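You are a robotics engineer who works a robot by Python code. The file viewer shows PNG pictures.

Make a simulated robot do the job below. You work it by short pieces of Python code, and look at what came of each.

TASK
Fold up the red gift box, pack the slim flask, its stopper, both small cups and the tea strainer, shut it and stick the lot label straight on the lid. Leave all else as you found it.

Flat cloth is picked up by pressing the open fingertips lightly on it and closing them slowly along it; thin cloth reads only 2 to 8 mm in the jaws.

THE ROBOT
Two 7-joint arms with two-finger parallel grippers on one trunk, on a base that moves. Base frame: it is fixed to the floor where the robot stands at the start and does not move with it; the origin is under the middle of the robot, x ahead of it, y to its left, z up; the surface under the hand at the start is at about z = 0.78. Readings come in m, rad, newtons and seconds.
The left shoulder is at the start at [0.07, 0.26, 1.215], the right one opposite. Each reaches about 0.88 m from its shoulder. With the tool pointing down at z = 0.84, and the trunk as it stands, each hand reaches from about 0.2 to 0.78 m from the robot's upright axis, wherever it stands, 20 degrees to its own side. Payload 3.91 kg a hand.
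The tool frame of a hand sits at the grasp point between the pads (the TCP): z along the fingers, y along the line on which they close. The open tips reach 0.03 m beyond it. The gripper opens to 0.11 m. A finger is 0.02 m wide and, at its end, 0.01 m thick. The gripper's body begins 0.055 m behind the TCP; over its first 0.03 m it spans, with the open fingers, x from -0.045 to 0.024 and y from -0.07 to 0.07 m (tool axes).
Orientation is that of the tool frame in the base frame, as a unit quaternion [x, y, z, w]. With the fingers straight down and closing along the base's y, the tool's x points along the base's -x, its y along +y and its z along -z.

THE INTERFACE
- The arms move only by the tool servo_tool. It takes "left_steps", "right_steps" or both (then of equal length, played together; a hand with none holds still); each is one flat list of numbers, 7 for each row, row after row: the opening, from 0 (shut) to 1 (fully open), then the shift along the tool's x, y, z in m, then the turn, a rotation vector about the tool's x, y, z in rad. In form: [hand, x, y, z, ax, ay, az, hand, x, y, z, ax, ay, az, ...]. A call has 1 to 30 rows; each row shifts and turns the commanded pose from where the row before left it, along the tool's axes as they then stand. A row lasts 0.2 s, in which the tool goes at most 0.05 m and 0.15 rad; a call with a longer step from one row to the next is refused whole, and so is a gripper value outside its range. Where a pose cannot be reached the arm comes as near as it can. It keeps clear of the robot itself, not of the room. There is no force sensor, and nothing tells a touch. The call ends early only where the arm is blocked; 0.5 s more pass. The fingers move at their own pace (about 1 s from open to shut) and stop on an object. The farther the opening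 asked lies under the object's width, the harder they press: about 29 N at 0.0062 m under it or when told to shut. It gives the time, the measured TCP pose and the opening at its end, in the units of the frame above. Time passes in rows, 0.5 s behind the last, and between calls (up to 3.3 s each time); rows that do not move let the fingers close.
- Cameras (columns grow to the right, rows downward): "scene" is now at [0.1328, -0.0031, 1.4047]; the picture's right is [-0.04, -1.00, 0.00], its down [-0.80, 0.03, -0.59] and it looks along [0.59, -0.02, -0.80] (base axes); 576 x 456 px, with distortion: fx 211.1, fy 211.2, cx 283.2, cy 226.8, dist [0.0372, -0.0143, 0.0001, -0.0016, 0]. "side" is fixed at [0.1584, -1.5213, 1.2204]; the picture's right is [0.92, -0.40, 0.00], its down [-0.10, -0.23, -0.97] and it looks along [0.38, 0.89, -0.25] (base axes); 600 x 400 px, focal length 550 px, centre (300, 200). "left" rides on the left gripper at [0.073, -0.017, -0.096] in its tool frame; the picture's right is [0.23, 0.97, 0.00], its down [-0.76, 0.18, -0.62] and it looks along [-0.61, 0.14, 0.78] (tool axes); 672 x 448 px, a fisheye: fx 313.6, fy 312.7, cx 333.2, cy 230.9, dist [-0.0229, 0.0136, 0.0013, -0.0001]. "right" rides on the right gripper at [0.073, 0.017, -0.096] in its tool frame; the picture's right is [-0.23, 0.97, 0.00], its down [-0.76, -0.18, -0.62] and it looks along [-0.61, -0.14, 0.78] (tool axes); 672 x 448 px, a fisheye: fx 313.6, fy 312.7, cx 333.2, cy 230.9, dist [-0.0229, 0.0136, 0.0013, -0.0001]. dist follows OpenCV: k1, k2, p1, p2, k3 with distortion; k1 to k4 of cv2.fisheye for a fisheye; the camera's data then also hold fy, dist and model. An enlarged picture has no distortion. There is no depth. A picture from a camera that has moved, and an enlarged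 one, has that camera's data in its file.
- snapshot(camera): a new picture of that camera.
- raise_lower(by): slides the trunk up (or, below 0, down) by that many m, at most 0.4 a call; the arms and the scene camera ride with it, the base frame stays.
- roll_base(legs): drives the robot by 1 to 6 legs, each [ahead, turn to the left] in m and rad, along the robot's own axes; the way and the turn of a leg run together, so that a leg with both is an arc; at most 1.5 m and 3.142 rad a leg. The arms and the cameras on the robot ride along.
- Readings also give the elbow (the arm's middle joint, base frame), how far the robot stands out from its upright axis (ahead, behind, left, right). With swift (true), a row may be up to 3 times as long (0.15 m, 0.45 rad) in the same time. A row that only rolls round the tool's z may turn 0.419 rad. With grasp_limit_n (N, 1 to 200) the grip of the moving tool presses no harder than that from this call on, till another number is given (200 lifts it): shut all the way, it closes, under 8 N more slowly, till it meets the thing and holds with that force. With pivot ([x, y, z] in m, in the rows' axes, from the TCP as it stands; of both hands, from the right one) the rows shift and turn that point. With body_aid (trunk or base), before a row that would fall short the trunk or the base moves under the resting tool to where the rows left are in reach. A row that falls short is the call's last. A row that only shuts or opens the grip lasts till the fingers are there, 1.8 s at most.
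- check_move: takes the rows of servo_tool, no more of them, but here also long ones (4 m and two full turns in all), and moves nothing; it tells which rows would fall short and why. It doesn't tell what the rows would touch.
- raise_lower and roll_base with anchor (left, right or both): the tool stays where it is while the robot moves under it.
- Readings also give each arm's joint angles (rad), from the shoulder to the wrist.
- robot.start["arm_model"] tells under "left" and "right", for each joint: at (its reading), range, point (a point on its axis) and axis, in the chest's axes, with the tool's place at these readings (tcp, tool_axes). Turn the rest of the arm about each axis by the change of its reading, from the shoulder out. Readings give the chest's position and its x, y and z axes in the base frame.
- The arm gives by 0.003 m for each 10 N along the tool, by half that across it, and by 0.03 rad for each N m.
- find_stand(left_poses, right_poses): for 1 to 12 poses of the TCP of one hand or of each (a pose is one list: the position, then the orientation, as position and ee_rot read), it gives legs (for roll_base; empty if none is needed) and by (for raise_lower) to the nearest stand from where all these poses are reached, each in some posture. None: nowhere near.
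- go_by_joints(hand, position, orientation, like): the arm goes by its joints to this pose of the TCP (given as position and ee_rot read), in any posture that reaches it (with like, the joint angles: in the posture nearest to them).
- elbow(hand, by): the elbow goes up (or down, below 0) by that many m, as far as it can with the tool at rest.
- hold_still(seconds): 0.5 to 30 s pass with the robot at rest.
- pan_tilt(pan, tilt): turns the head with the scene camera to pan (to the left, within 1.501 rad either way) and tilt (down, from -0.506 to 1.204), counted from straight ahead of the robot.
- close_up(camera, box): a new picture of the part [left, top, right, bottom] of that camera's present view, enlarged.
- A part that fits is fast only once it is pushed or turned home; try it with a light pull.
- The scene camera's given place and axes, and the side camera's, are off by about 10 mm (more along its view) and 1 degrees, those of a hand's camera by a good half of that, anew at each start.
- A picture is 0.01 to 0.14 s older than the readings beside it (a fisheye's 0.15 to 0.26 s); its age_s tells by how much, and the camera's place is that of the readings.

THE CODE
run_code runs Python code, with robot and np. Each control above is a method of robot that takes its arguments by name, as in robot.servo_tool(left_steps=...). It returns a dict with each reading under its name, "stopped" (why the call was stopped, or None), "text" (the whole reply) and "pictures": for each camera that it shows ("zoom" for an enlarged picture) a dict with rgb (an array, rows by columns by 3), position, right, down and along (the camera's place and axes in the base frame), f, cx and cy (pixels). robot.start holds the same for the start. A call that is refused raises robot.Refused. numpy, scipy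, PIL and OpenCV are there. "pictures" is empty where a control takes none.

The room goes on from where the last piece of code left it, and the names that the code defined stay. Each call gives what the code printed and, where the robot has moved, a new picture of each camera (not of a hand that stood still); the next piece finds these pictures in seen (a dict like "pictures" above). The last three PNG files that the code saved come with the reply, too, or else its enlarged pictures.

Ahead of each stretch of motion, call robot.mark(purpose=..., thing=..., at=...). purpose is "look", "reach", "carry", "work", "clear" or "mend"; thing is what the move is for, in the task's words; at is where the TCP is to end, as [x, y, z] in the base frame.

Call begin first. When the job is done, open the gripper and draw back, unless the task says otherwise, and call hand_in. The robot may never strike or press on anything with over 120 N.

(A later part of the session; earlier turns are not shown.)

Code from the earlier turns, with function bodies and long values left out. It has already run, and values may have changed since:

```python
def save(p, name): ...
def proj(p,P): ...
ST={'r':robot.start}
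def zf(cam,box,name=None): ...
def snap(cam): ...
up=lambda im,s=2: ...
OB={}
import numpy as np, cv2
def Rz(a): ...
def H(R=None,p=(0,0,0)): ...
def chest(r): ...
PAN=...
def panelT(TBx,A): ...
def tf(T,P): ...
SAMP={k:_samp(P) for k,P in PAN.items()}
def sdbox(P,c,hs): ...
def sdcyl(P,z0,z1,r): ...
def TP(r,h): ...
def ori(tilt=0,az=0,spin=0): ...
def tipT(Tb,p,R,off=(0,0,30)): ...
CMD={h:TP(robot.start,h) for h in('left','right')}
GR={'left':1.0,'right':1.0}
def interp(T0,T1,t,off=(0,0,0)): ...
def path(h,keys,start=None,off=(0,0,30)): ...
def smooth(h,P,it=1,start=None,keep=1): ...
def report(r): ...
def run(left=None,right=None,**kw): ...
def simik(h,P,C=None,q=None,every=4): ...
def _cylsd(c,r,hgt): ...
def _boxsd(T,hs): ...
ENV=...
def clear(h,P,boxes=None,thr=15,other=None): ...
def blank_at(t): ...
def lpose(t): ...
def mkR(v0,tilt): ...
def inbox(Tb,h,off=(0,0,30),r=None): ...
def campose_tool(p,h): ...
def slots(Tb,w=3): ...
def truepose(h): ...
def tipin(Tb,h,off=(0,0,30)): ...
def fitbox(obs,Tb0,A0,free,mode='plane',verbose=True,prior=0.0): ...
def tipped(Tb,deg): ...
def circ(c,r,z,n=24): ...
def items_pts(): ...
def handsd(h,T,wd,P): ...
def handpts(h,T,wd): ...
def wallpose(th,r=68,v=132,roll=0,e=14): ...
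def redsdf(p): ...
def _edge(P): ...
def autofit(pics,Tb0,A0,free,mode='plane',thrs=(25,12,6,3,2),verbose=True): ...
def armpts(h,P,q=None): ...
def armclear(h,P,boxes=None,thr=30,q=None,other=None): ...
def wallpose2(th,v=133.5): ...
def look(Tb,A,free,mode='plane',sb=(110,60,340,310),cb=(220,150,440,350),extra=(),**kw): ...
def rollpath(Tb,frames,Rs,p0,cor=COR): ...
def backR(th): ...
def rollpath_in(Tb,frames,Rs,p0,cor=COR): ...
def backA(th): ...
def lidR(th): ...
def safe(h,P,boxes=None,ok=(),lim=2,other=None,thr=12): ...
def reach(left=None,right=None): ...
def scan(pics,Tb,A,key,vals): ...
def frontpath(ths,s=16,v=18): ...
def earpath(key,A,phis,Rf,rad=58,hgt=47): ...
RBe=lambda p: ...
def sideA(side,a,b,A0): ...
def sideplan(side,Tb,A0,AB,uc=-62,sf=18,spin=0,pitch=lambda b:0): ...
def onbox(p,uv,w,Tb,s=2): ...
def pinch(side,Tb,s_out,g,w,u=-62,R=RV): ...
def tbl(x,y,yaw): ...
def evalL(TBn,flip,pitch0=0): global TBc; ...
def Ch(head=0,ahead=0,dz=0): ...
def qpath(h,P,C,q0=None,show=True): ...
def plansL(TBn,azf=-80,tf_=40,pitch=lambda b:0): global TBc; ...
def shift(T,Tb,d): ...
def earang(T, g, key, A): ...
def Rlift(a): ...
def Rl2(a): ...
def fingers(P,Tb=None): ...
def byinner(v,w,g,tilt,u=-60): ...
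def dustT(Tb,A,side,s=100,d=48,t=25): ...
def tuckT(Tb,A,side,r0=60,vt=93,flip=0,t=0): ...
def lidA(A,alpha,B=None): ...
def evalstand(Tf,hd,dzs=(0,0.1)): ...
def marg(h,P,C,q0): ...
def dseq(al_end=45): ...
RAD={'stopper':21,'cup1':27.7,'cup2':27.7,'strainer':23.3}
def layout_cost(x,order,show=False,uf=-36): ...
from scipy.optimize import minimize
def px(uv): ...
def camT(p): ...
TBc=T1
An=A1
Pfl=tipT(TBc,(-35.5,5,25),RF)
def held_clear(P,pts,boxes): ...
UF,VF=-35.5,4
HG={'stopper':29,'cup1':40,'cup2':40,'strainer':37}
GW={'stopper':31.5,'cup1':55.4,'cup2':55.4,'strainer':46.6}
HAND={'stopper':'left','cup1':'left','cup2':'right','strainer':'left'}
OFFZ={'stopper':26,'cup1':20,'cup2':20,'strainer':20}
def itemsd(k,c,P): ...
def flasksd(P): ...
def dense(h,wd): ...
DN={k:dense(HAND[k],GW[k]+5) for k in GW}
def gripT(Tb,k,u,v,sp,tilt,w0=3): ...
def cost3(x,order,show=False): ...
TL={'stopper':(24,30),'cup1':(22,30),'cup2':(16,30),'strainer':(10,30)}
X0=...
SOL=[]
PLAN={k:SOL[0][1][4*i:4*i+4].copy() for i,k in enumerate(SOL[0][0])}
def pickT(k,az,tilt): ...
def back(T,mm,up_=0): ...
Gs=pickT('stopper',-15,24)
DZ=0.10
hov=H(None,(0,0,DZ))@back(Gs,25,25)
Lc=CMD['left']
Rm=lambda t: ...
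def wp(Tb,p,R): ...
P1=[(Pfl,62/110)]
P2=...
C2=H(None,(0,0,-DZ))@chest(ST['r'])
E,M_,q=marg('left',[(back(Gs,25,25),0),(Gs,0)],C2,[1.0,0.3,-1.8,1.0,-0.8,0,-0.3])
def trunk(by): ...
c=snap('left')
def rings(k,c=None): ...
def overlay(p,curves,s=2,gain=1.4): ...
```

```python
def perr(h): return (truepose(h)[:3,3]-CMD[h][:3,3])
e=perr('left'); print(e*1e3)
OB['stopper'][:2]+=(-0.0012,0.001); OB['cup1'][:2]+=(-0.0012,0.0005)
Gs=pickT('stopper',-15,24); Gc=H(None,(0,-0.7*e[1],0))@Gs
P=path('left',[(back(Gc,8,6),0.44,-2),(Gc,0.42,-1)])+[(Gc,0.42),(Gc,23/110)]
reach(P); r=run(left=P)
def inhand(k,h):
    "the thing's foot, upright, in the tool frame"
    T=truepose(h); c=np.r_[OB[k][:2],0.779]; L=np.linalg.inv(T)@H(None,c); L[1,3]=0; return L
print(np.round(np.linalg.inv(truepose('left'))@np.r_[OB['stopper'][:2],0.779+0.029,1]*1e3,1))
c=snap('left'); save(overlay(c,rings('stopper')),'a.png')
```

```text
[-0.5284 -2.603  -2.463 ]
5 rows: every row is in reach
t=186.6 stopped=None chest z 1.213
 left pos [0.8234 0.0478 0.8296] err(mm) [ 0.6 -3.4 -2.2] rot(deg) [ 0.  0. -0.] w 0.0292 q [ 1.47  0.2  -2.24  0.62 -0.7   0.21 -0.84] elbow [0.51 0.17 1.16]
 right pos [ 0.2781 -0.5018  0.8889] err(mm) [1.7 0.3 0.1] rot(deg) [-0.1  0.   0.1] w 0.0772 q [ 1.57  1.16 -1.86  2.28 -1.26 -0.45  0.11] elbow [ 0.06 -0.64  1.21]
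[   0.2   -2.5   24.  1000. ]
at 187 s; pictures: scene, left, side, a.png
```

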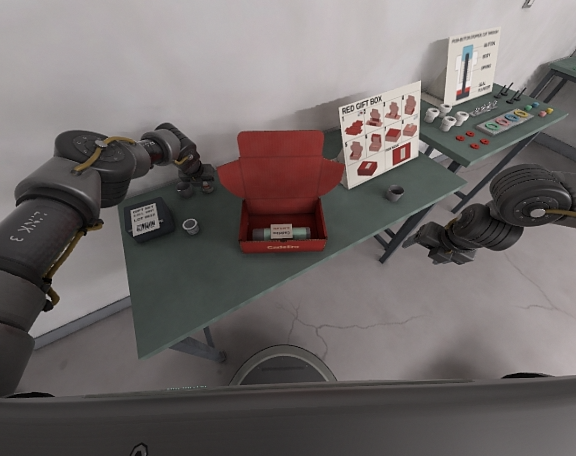

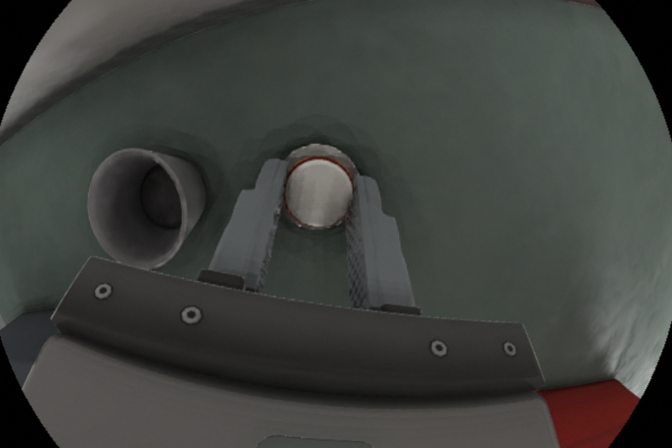

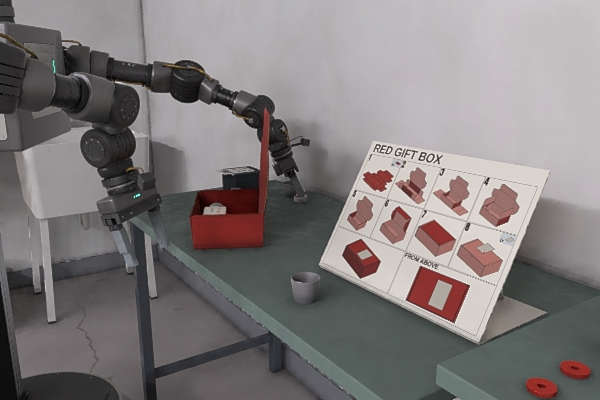

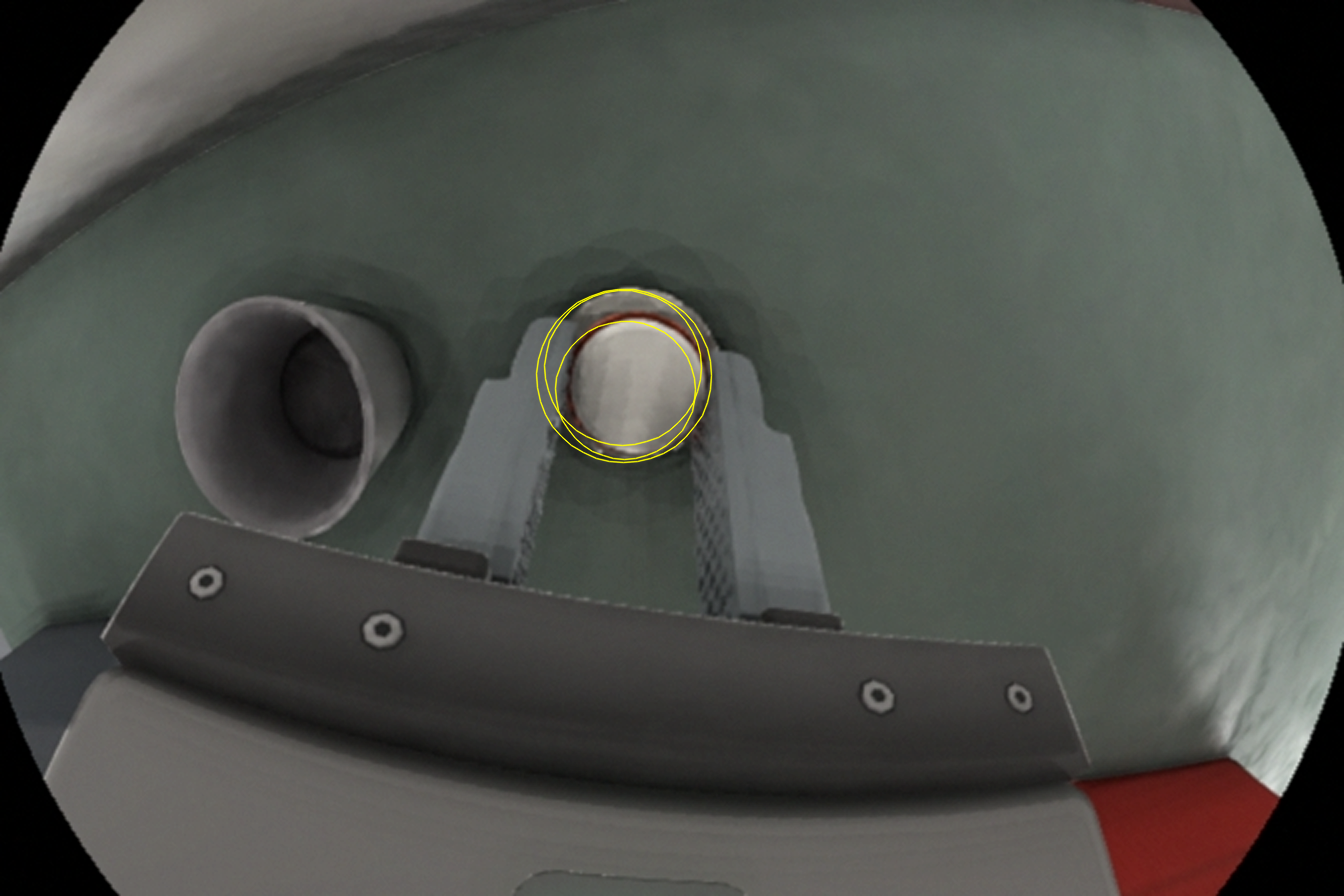

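```python
def boxenv(fn): 
    Ti=np.linalg.inv(TBc); return lambda P: fn(tf(Ti,P)*1e3)/1e3
ENV['flask']=boxenv(flasksd)
def heldpts(k):
    L={'stopper':[(21,0),(21,18),(15,40)],'strainer':[(23.3,41),(19.8,0),(19.8,20)]}.get(k,[(27.7,44.5),(21.3,0),(24.5,22)]); t=np.linspace(0,2*np.pi,16,endpoint=False)
    return np.vstack([np.c_[r_*np.cos(t),r_*np.sin(t),np.full(16,h_)] for r_,h_ in L])/1e3
def heldsafe(P,Q,boxes,lim=3,skip=(1,1)):
    PT=panelT(*boxes); res={}
    for i,(T,g) in enumerate(P):
        W=tf(T,Q); ds={n:f(W).min()*1e3 for n,f in ENV.items()}
        for n in PAN: ds[n]=np.linalg.norm(tf(PT[n],SAMP[n][::2])[:,None]-W,axis=2).min()*1e3-1.5
        for n,d in ds.items():
            if n in('floor','table') and (i<skip[0] or i>=len(P)-skip[1]): continue
            if d<25 and (n not in res or d<res[n][0]): res[n]=(round(float(d),1),i)
    print('held gaps',res)
    if any(v[0]<lim for v in res.values()): raise RuntimeError('held thing too near')
def footT(k,L,u,v,w,sp):
    "tool pose that has the held thing upright with its foot at (u,v,w) of the box and the tool's heading sp"
    Lz=np.linalg.inv(L); az=np.degrees(np.arctan2(Lz[1,2],Lz[0,2]))
    return TBc@H(Rz(sp-az),np.array([u,v,w])/1e3)@Lz
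k='stopper'; LH=inhand(k,'left'); ENV.pop(k); u,v,sp,tl=PLAN[k]; g=GR['left']
print(np.round(tf(np.linalg.inv(TBc),np.r_[OB[k][:2],0.779])*1e3))
Tp=footT(k,LH,u,v,3.5,sp)
P=smooth('left',path('left',[(back(CMD['left'],8,16),g,-1),(footT(k,LH,165,285,75,sp-3),g,-2),(footT(k,LH,45,255,112,sp-5),g,-3),(footT(k,LH,-12,160,122,sp-5),g,-3),(footT(k,LH,4,52,108,sp-2),g,-3),(footT(k,LH,u-1,v+1,52,sp),g,-2),(footT(k,LH,u,v,14,sp),g,-2),(Tp,g,-2)]),keep=3)
heldsafe(P,tf(LH,heldpts(k)),(TBc,An),skip=(1,2)); safe('left',[(T,(GW[k]+5)/110) for T,_ in P],(TBc,An),thr=25); armclear('left',P,(TBc,An),thr=40); reach(P)
robot.mark(purpose='carry',thing='stopper',at=list(map(float,Tp[:3,3])))
r=run(left=P); print('foot',np.round((np.linalg.inv(TBc)@truepose('left')@LH)[:3,3]*1e3,1))
```

```text
[219. 298.   0.]
held gaps {'flask': (5.2, 13), 'table': (13.8, 15), 'floor': (11.0, 15)}
left gaps: {'f-/cup1': (23.2, 0), 'body/DL': (19.9, 3), 'f+/flask': (9.4, 17), 'f-/flask': (10.3, 17), 'f+/floor': (19.4, 17), 'f-/floor': (19.5, 17), 'f+/table': (22.1, 17), 'f-/table': (22.2, 17)}
left arm gaps {} max ik err 0.0000 q end [ 1.52 -0.04 -2.01  1.44 -1.13 -0.41 -0.01] q range [ 1.52 -0.04 -2.16  0.79 -1.25 -0.41 -0.84] [ 1.77  0.58 -1.93  1.97 -0.76  0.11  0.12]
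18 rows: every row is in reach
t=190.5 stopped=None chest z 1.213
 left pos [ 0.5545 -0.1557  0.8325] err(mm) [ 0.1 -3.2 -0.6] rot(deg) [ 0.1 -0.2 -0.2] w 0.0292 q [ 1.56 -0.07 -2.08  1.43 -1.08 -0.37  0.02] elbow [0.49 0.07 1.19]
 right pos [ 0.2776 -0.5017  0.8878] err(mm) [ 1.2  0.4 -1. ] rot(deg) [-0.1  0.   0.1] w 0.0772 q [ 1.57  1.15 -1.86  2.28 -1.26 -0.46  0.11] elbow [ 0.06 -0.64  1.2 ]
foot [21.5 24.3  4.2]
at 191 s; pictures: scene, left, side
```

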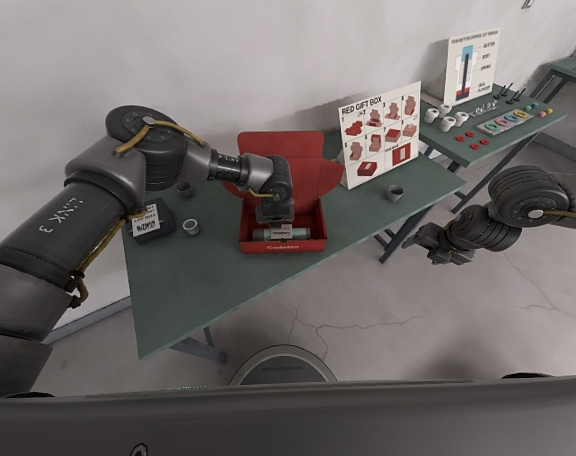

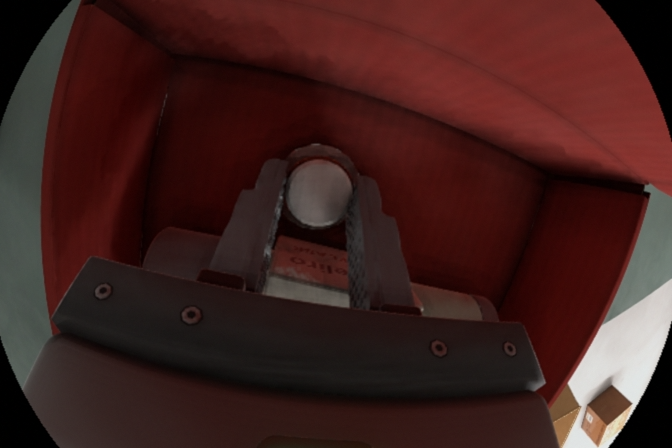

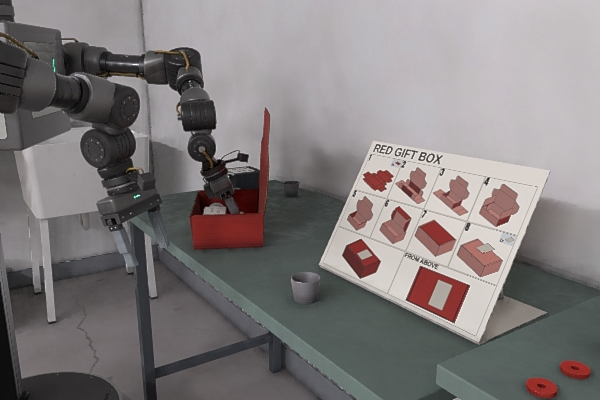

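```python
Tp2=shift(Tp,TBc,(0,1.5,-1.2))
PLACED={'stopper':(21.5,25.5)}; ENV['stopper']=boxenv(lambda P: itemsd('stopper',PLACED['stopper'],P))
k='cup1'; u,v,sp,tl=PLAN[k]; Gc=H(None,(0,0.002,0.0015))@pickT('cup1',-3,tl); go=72/110
Lc=np.linalg.inv(TBc)@Tp2; Lg=np.linalg.inv(TBc)@Gc; Rm=lambda t: interp(Lc,Lg,t)[:3,:3]; print(tf(Lg,[0,0,.03])*1e3)
P1=[(Tp2,GR['left']),(Tp2,41/110)]
P2=smooth('left',path('left',[(back(Tp2,15,30),41/110,-1),(tipT(TBc,(2,45,112),Rm(0.05)),0.42,-2),(tipT(TBc,(-8,165,130),Rm(0.35)),0.52,-3),(tipT(TBc,(70,295,125),Rm(0.7)),0.6,-4),(back(Gc,30,42),go,-3),(back(Gc,12,22),go,-1)],start=P1[-1]),start=P1[-1])
safe('left',P2,(TBc,An),thr=25); armclear('left',P2,(TBc,An),thr=40); reach(P1+P2+[(Gc,go)]); clear('left',[(Gc,go)],(TBc,An),30)
robot.mark(purpose='clear',thing='stopper',at=list(map(float,P2[1][0][:3,3])))
r=run(left=P1)
robot.mark(purpose='reach',thing='small cup',at=list(map(float,Gc[:3,3])))
r=run(left=P2)
c=snap('left'); save(overlay(c,rings('cup1')),'a.png'); print(perr('left')*1e3)
b=zf('scene',(232,186,338,262)); save(overlay(b,[tf(TBc,Q) for Q in rings('stopper',np.r_[np.array(PLACED['stopper'])/1e3,0.003])],gain=2),'b.png')
```

```text
[198.6994 379.6147  32.435 ]
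left gaps: {'f+/flask': (17.5, 0), 'f-/flask': (18.8, 0), 'f+/stopper': (16.7, 0), 'f-/stopper': (20.8, 0), 'f+/cup1': (17.8, 14), 'f-/cup1': (19.7, 14)}
left arm gaps {} max ik err 0.0000 q end [ 1.54  0.4  -2.03  0.78 -0.91  0.05 -0.83] q range [ 1.54 -0.03 -2.03  0.78 -1.23 -0.35 -0.83] [ 1.79  0.57 -1.98  1.92 -0.91  0.05  0.19]
18 rows: every row is in reach
left gaps: {'f+/table': (28.0, 0), 'f-/table': (28.0, 0), 'body/disp': (27.0, 0), 'f+/cup1': (6.1, 0), 'f-/cup1': (10.1, 0)}
t=191.8 stopped=None chest z 1.213
 left pos [ 0.5554 -0.1529  0.8304] err(mm) [ 0.5 -1.8 -1.5] rot(deg) [ 0.   0.1 -0. ] w 0.0415 q [ 1.55 -0.06 -2.08  1.43 -1.07 -0.37  0.01] elbow [0.49 0.07 1.19]
 right pos [ 0.2778 -0.5019  0.8875] err(mm) [ 1.4  0.2 -1.3] rot(deg) [-0.1  0.   0.1] w 0.0772 q [ 1.57  1.15 -1.86  2.28 -1.26 -0.46  0.11] elbow [ 0.06 -0.64  1.2 ]
t=195.2 stopped=None chest z 1.212
 left pos [0.821  0.1295 0.869 ] err(mm) [-0.3 -1.8 -3.1] rot(deg) [ 0.1  0.2 -0.1] w 0.0726 q [ 1.57  0.39 -2.15  0.8  -0.85  0.11 -0.75] elbow [0.53 0.24 1.19]
 right pos [ 0.278  -0.5018  0.8876] err(mm) [ 1.6  0.3 -1.2] rot(deg) [-0.1  0.   0.1] w 0.0772 q [ 1.57  1.15 -1.86  2.28 -1.26 -0.45  0.11] elbow [ 0.07 -0.64  1.2 ]
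[-0.485  -1.5844 -3.5589]
at 195 s; pictures: scene, left, side, a.png, b.png
```

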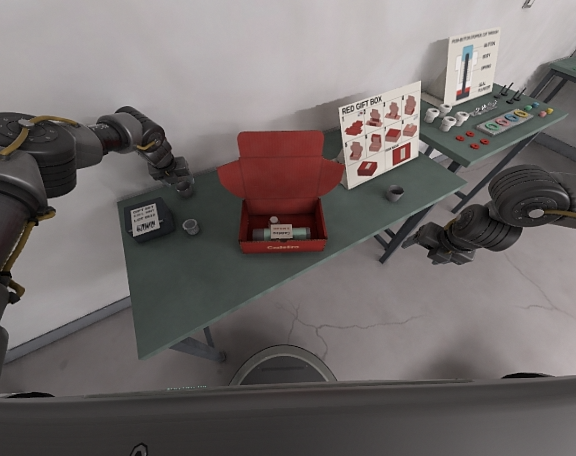

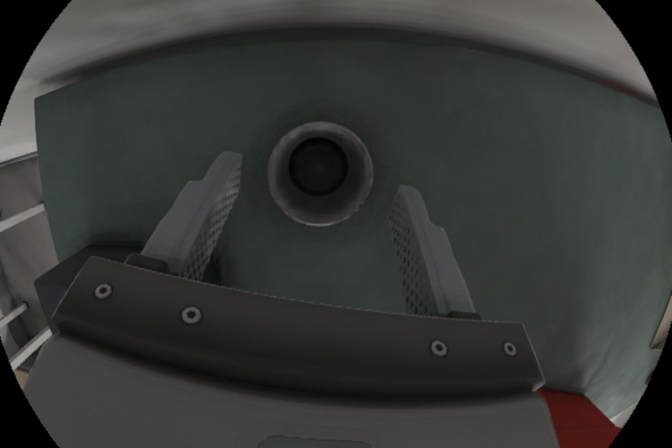

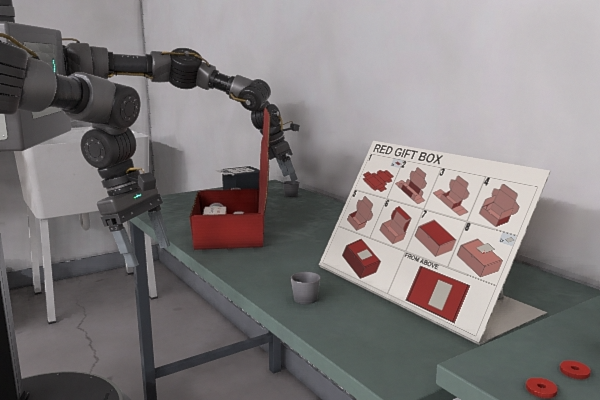

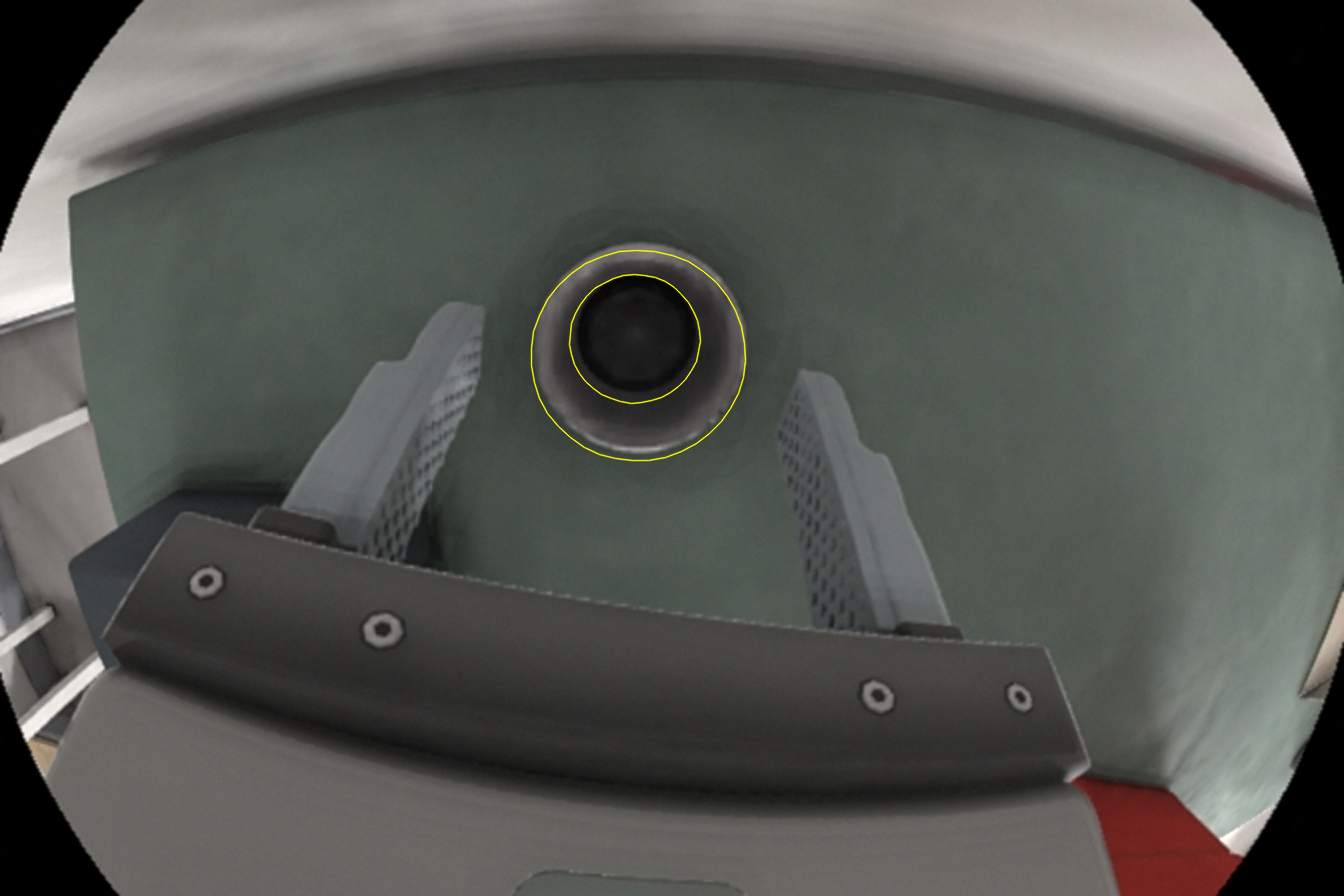

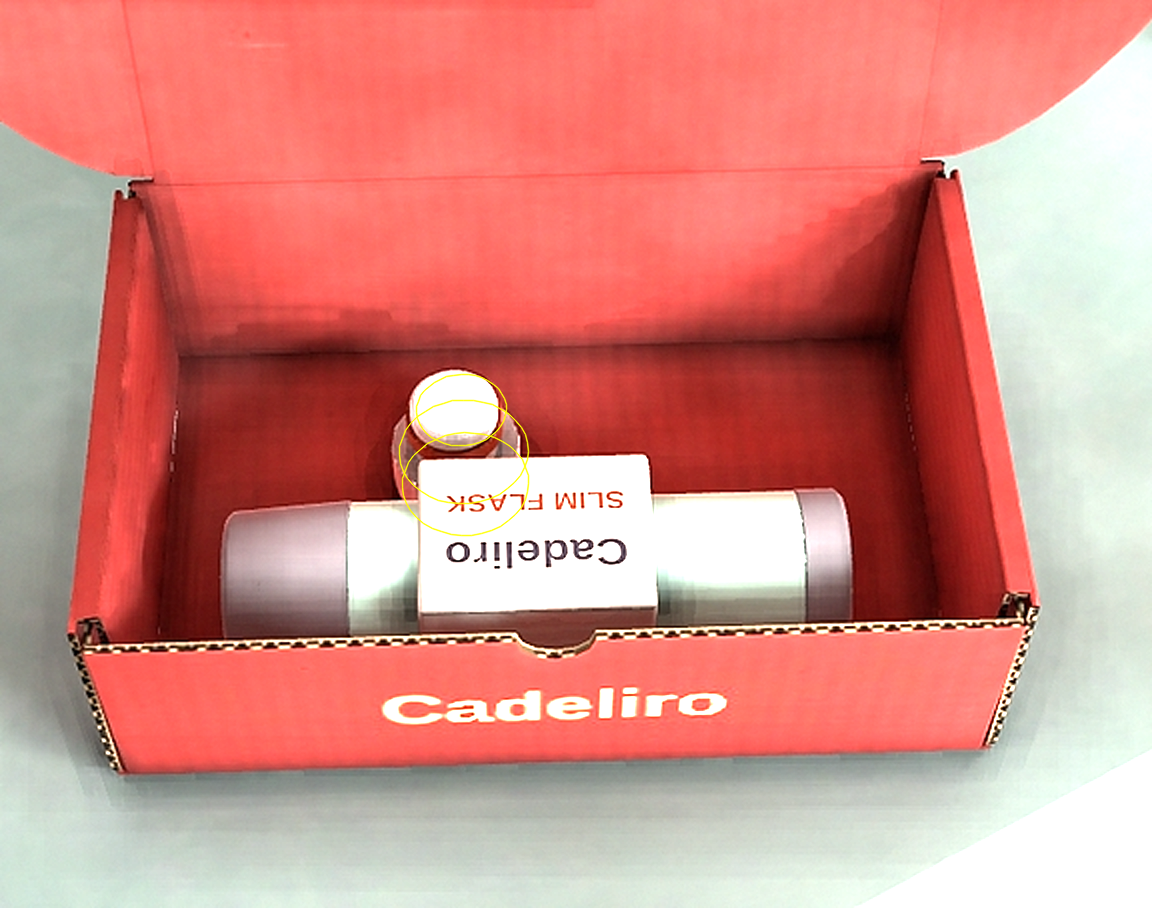

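```python
PLACED['stopper']=(22.5,27.5); OB['cup1'][:2]+=(0.0018,-0.0006)
Gc=H(None,(0.0003,0.0016,0.002))@pickT('cup1',-3,tl)
P=path('left',[(Gc,68/110,-2)])+[(Gc,66/110),(Gc,49.5/110)]
reach(P); r=run(left=P)
k='cup1'; LH=inhand(k,'left'); print(np.round(tf(np.linalg.inv(truepose('left')),np.r_[OB[k][:2],0.779+0.04])*1e3,1))
c=snap('left'); save(overlay(c,rings('cup1')),'a.png')
```

```text
4 rows: every row is in reach
t=197.3 stopped=None chest z 1.212
 left pos [0.8283 0.1286 0.8358] err(mm) [ 0.4 -1.5 -3.7] rot(deg) [ 0.1 -0.  -0.1] w 0.0545 q [ 1.48  0.33 -2.17  0.66 -0.8   0.16 -0.78] elbow [0.52 0.22 1.16]
 right pos [ 0.2778 -0.5017  0.8876] err(mm) [ 1.4  0.4 -1.2] rot(deg) [-0.1  0.   0.1] w 0.0772 q [ 1.57  1.15 -1.86  2.28 -1.26 -0.45  0.11] elbow [ 0.07 -0.64  1.2 ]
[ 0.9 -0.3 18.7]
at 197 s; pictures: scene, left, side, a.png
```

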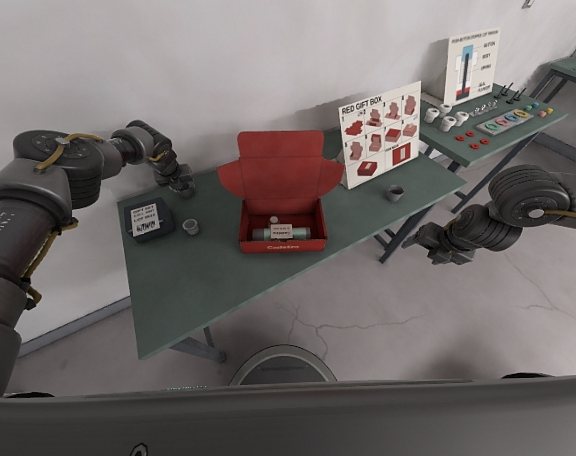

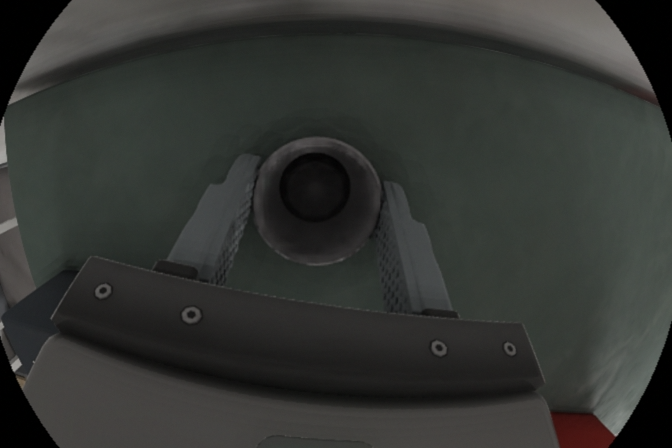

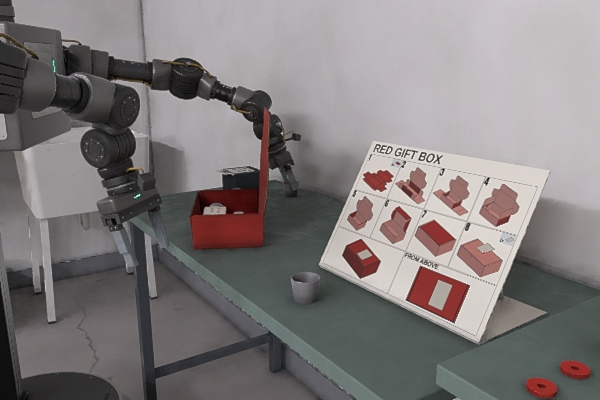

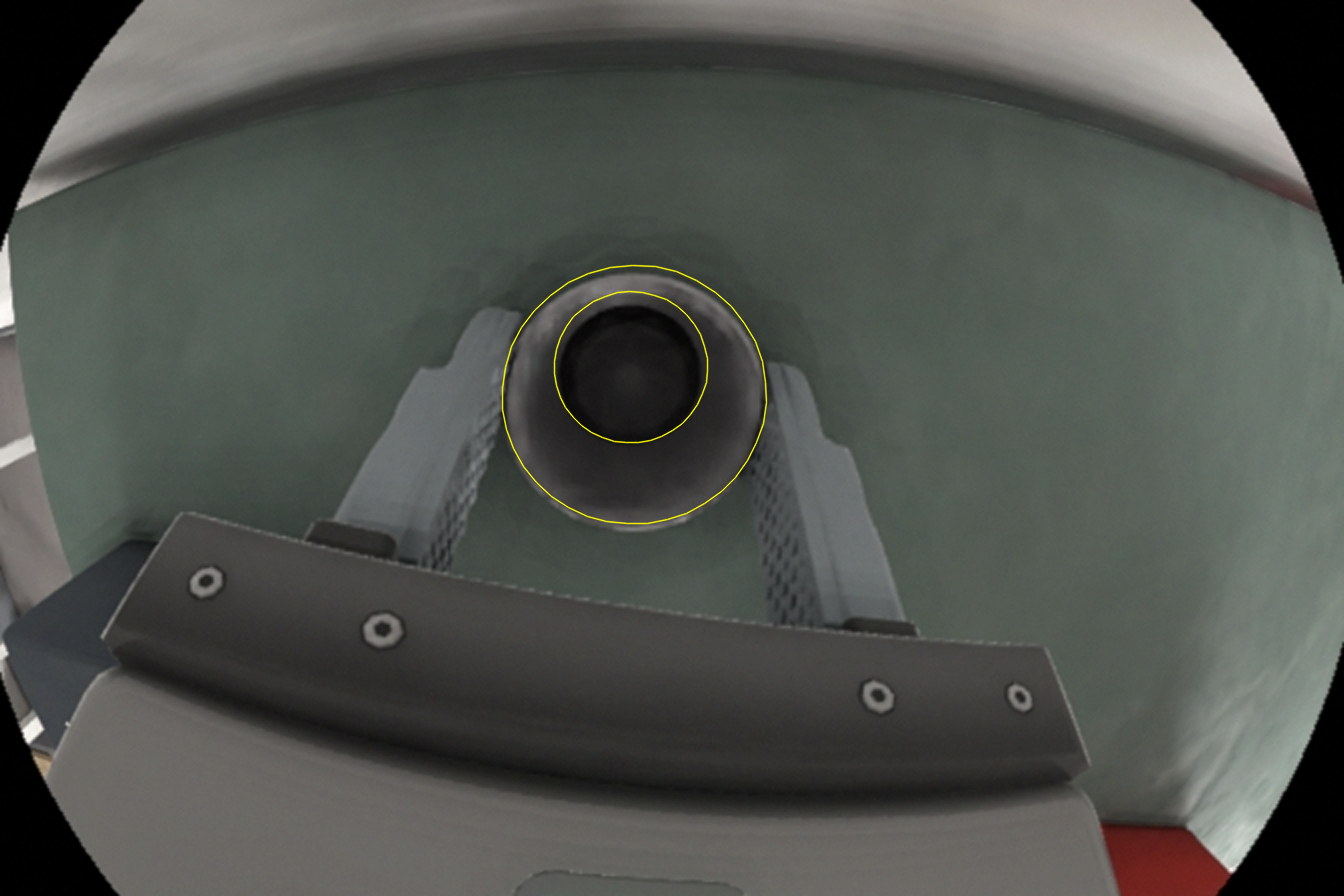

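```python
OB['cup1'][0]-=0.0012; k='cup1'; LH=inhand(k,'left'); ENV.pop(k); u,v,sp,tl=PLAN[k]; v+=1; g=GR['left']
Tp=footT(k,LH,u,v,3.5,sp)
P=smooth('left',path('left',[(back(CMD['left'],8,16),g,-1),(footT(k,LH,150,345,75,16),g,-2),(footT(k,LH,45,270,112,22),g,-3),(footT(k,LH,5,170,120,28),g,-3),(footT(k,LH,25,84,108,sp-1),g,-2),(footT(k,LH,u-1,v,60,sp),g,-2),(footT(k,LH,u,v,14,sp),g,-2),(Tp,g,-2)]),keep=3)
heldsafe(P,tf(LH,heldpts(k)),(TBc,An),skip=(1,2)); safe('left',[(T,(GW[k]+5)/110) for T,_ in P],(TBc,An),thr=25); armclear('left',P,(TBc,An),thr=40)
G2=pickT('cup2',-36,PLAN['cup2'][3]); go=74/110; Rm=lambda t: interp(CMD['right'],G2,t)[:3,:3]
PR=smooth('right',path('right',[(tipT(np.eye(4),(400,-560,895),Rm(0.55)),0.7,-6),(back(G2,30,40),go,-6),(back(G2,12,24),go,-2)]))
safe('right',PR,(TBc,An),thr=40); armclear('right',PR,(TBc,An),thr=50); reach(P,PR)
Pc=[(shift(T,TBc,(0,1.5*min(1,i/8),0)),g_) for i,(T,g_) in enumerate(P)]
robot.mark(purpose='carry',thing='small cup',at=list(map(float,Tp[:3,3])))
r=run(Pc,PR); print('foot',np.round((np.linalg.inv(TBc)@truepose('left')@LH)[:3,3]*1e3,1),(u,v))
c=snap('right'); save(overlay(c,rings('cup2')),'a.png'); print(perr('right')*1e3)
```

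```text
held gaps {'ML': (18.5, 13), 'IL': (18.5, 14), 'stopper': (11.1, 16), 'B': (16.3, 16), 'BL': (21.5, 13), 'lid': (19.5, 13), 'SL': (24.5, 15), 'table': (13.8, 14), 'flask': (24.5, 16), 'floor': (11.1, 14)}
left gaps: {'f+/lid': (16.0, 12), 'f+/B': (9.0, 16), 'f-/BL': (7.7, 13), 'cam/lid': (16.4, 16), 'cam/T': (22.0, 13), 'f-/SL': (10.6, 13), 'f-/ML': (7.3, 13), 'f-/IL': (4.6, 14), 'body/lid': (21.2, 16), 'cam/DL': (17.4, 16), 'f+/stopper': (15.9, 16), 'f-/FL': (22.8, 16), 'f-/flask': (21.0, 16)}
left arm gaps {} max ik err 0.0000 q end [ 1.56 -0.07 -2.08  1.27 -1.23 -0.22  0.39] q range [ 1.55 -0.07 -2.11  0.8  -1.38 -0.28 -0.76] [ 1.78  0.54 -1.9   1.78 -0.86  0.08  0.48]
right gaps: {'f+/cup2': (20.4, 13), 'f-/cup2': (20.4, 13)}
right arm gaps {} max ik err 0.0000 q end [ 1.52  0.56 -1.9   0.8  -1.05  0.04 -0.94] q range [ 1.52  0.56 -1.9   0.8  -1.26 -0.41 -0.94] [ 1.66  1.13 -1.83  2.21 -1.05  0.04  0.05]
17 rows: every row is in reach
t=201.1 stopped=None chest z 1.208
 left pos [ 0.5938 -0.112   0.8382] err(mm) [ 2.6 -1.7 -1.1] rot(deg) [-0.1  0.2 -0.2] w 0.0545 q [ 1.62 -0.1  -2.19  1.3  -1.14 -0.14  0.44] elbow [0.48 0.06 1.21]
 right pos [ 0.5391 -0.6337  0.8739] err(mm) [-1.7  0.9  0.2] rot(deg) [ 0.   0.1 -0.3] w 0.0743 q [ 1.53  0.57 -1.89  0.82 -1.06  0.03 -0.93] elbow [ 0.26 -0.54  1.18]
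foot [41.1 80.3  2.4] (np.float64(39.91591283715144), np.float64(79.6479161468829))
[-1.3063  1.7128  1.0701]
at 201 s; pictures: scene, right, left, side, a.png
```

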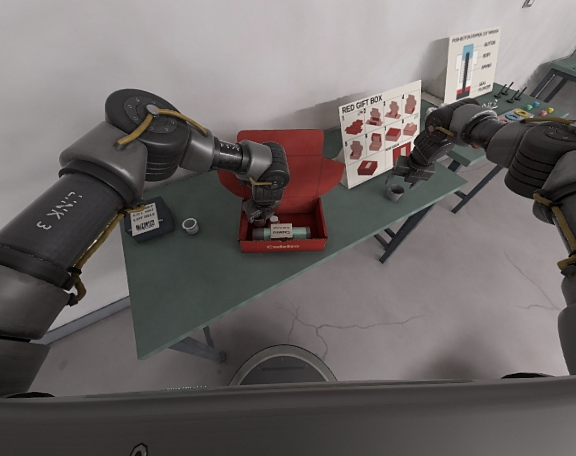

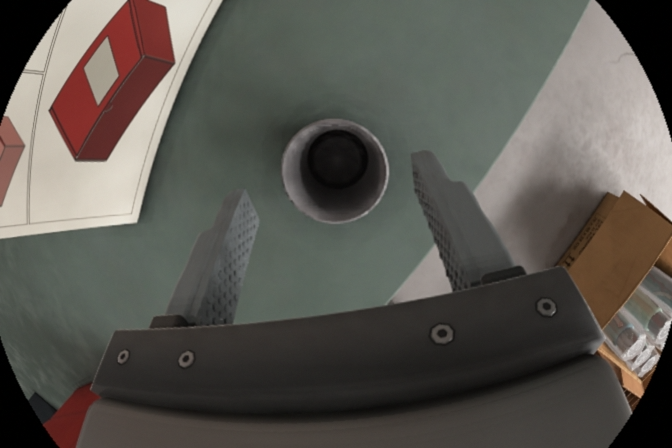

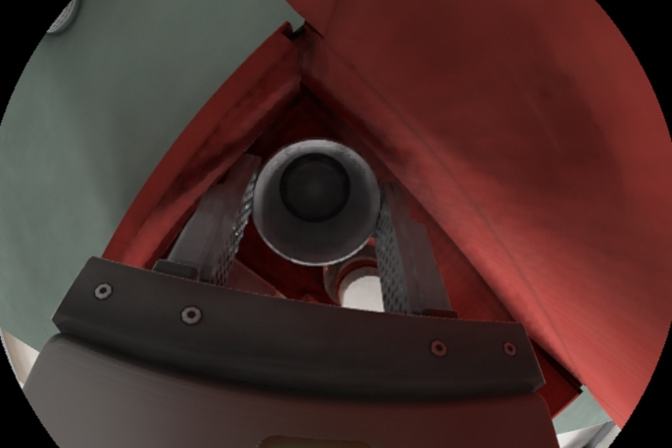

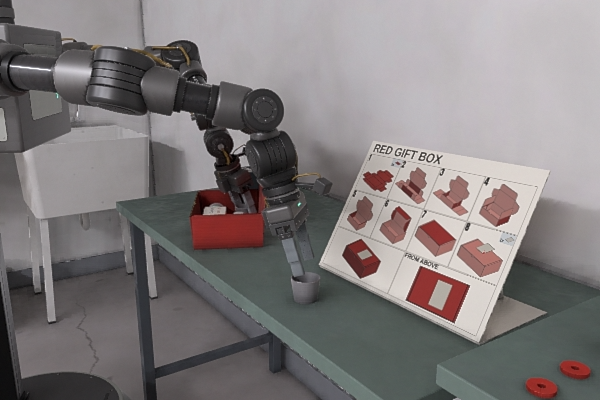

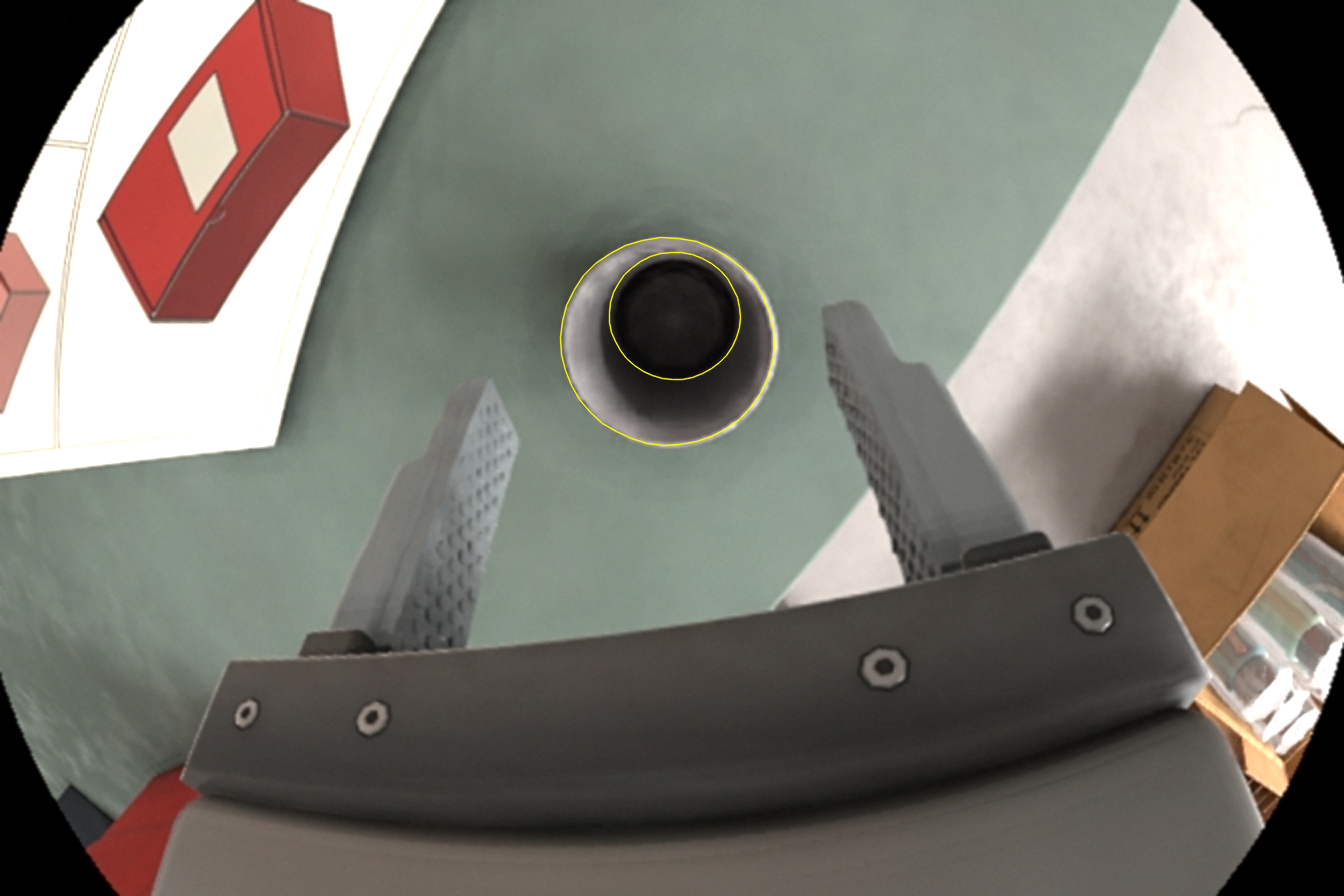

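```python
PLACED['cup1']=(41,80.3); ENV['cup1']=boxenv(lambda P: itemsd('cup1',PLACED['cup1'],P))
Tq=CMD['left']; Gt=H(None,(0,0.0015,0.001))@pickT('strainer',-8,30); go=62/110
Lc=np.linalg.inv(TBc)@Tq; Lg=np.linalg.inv(TBc)@Gt; Rm=lambda t: interp(Lc,Lg,t)[:3,:3]; print(tf(Lg,[0,0,.03])*1e3)
P1=[(Tq,60.5/110)]
P2=smooth('left',path('left',[(shift(Tq,TBc,(-5,-3,40)),60.5/110,-1),(tipT(TBc,(18,84,112),Rm(0.05)),0.55,-2),(tipT(TBc,(-8,190,122),Rm(0.55)),0.56,-3),(back(Gt,30,36),go,-3),(back(Gt,12,22),go,-1)],start=P1[-1]),start=P1[-1])
safe('left',P2,(TBc,An),thr=25); armclear('left',P2,(TBc,An),thr=40); clear('left',[(Gt,go)],(TBc,An),30)
G2c=H(None,(0.001,-0.0015,-0.0008))@G2
PR=path('right',[(G2c,68/110,-3)])+[(G2c,64/110),(G2c,56/110)]+[(G2c,49.5/110)]*2
reach(P2,PR)
robot.mark(purpose='clear',thing='small cup',at=list(map(float,P2[1][0][:3,3])))
r=run(left=P1)
robot.mark(purpose='reach',thing='second small cup and tea strainer',at=list(map(float,G2c[:3,3])))
r=run(P2,PR)
c=snap('left'); save(overlay(c,rings('strainer')),'a.png'); print(perr('left')*1e3)
c=snap('right'); save(overlay(c,rings('cup2')),'c.png'); print(np.round(tf(np.linalg.inv(truepose('right')),np.r_[OB['cup2'][:2],0.779+0.04])*1e3,1))
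def boxrings(): return [tf(TBc,Q) for k in PLACED for Q in rings(k,np.r_[np.array(PLACED[k])/1e3,0.003])]
b=zf('scene',(232,186,338,262)); save(overlay(b,boxrings(),gain=2),'b.png')
```

```text
[ 18.3502 315.2515  29.5397]
left gaps: {'f+/cup1': (15.9, 0), 'f-/cup1': (17.7, 0), 'f+/B': (18.0, 0), 'f-/FL': (23.9, 0), 'f-/BL': (8.0, 0), 'f+/lid': (21.6, 0), 'f-/SL': (11.0, 0), 'f-/ML': (7.2, 0), 'f-/IL': (5.2, 0), 'f-/disp': (10.0, 9), 'f+/strainer': (16.2, 9), 'f-/strainer': (17.7, 9)}
left arm gaps {} max ik err 0.0000 q end [ 1.68  0.69 -2.16  1.94 -0.93 -0.61 -0.26] q range [ 1.68 -0.08 -2.18  1.39 -1.26 -0.61 -0.26] [ 1.84  0.69 -2.08  2.02 -0.93 -0.12  0.55]
left gaps: {'f+/table': (23.9, 0), 'f-/table': (23.9, 0), 'f-/disp': (8.6, 0), 'body/disp': (29.8, 0), 'f+/strainer': (6.1, 0), 'f-/strainer': (9.1, 0)}
10 rows: every row is in reach
t=201.9 stopped=None chest z 1.208
 left pos [ 0.594 -0.112  0.838] err(mm) [ 2.8 -1.7 -1.3] rot(deg) [-0.2  0.2  0.1] w 0.0608 q [ 1.62 -0.1  -2.19  1.29 -1.14 -0.14  0.45] elbow [0.48 0.06 1.21]
 right pos [ 0.5392 -0.6334  0.874 ] err(mm) [-1.6  1.2  0.3] rot(deg) [ 0.   0.1 -0.3] w 0.0743 q [ 1.53  0.57 -1.89  0.82 -1.06  0.03 -0.93] elbow [ 0.26 -0.54  1.18]
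t=204.6 stopped=None chest z 1.212
 left pos [0.6263 0.1222 0.8655] err(mm) [ 1.4 -2.6 -1.2] rot(deg) [0.  0.1 0.4] w 0.0619 q [ 1.66  0.68 -2.15  1.92 -0.92 -0.61 -0.26] elbow [0.5  0.35 1.22]
 right pos [ 0.5448 -0.6393  0.8374] err(mm) [ 0.2 -1.2  0. ] rot(deg) [ 0.3  0.1 -0.1] w 0.0540 q [ 1.45  0.51 -1.91  0.66 -0.99  0.09 -0.98] elbow [ 0.27 -0.52  1.16]
[ 0.7823 -2.2165 -1.7149]
[-1.6  0.1 20.1]
at 205 s; pictures: scene, right, left, side, a.png, c.png, b.png
```

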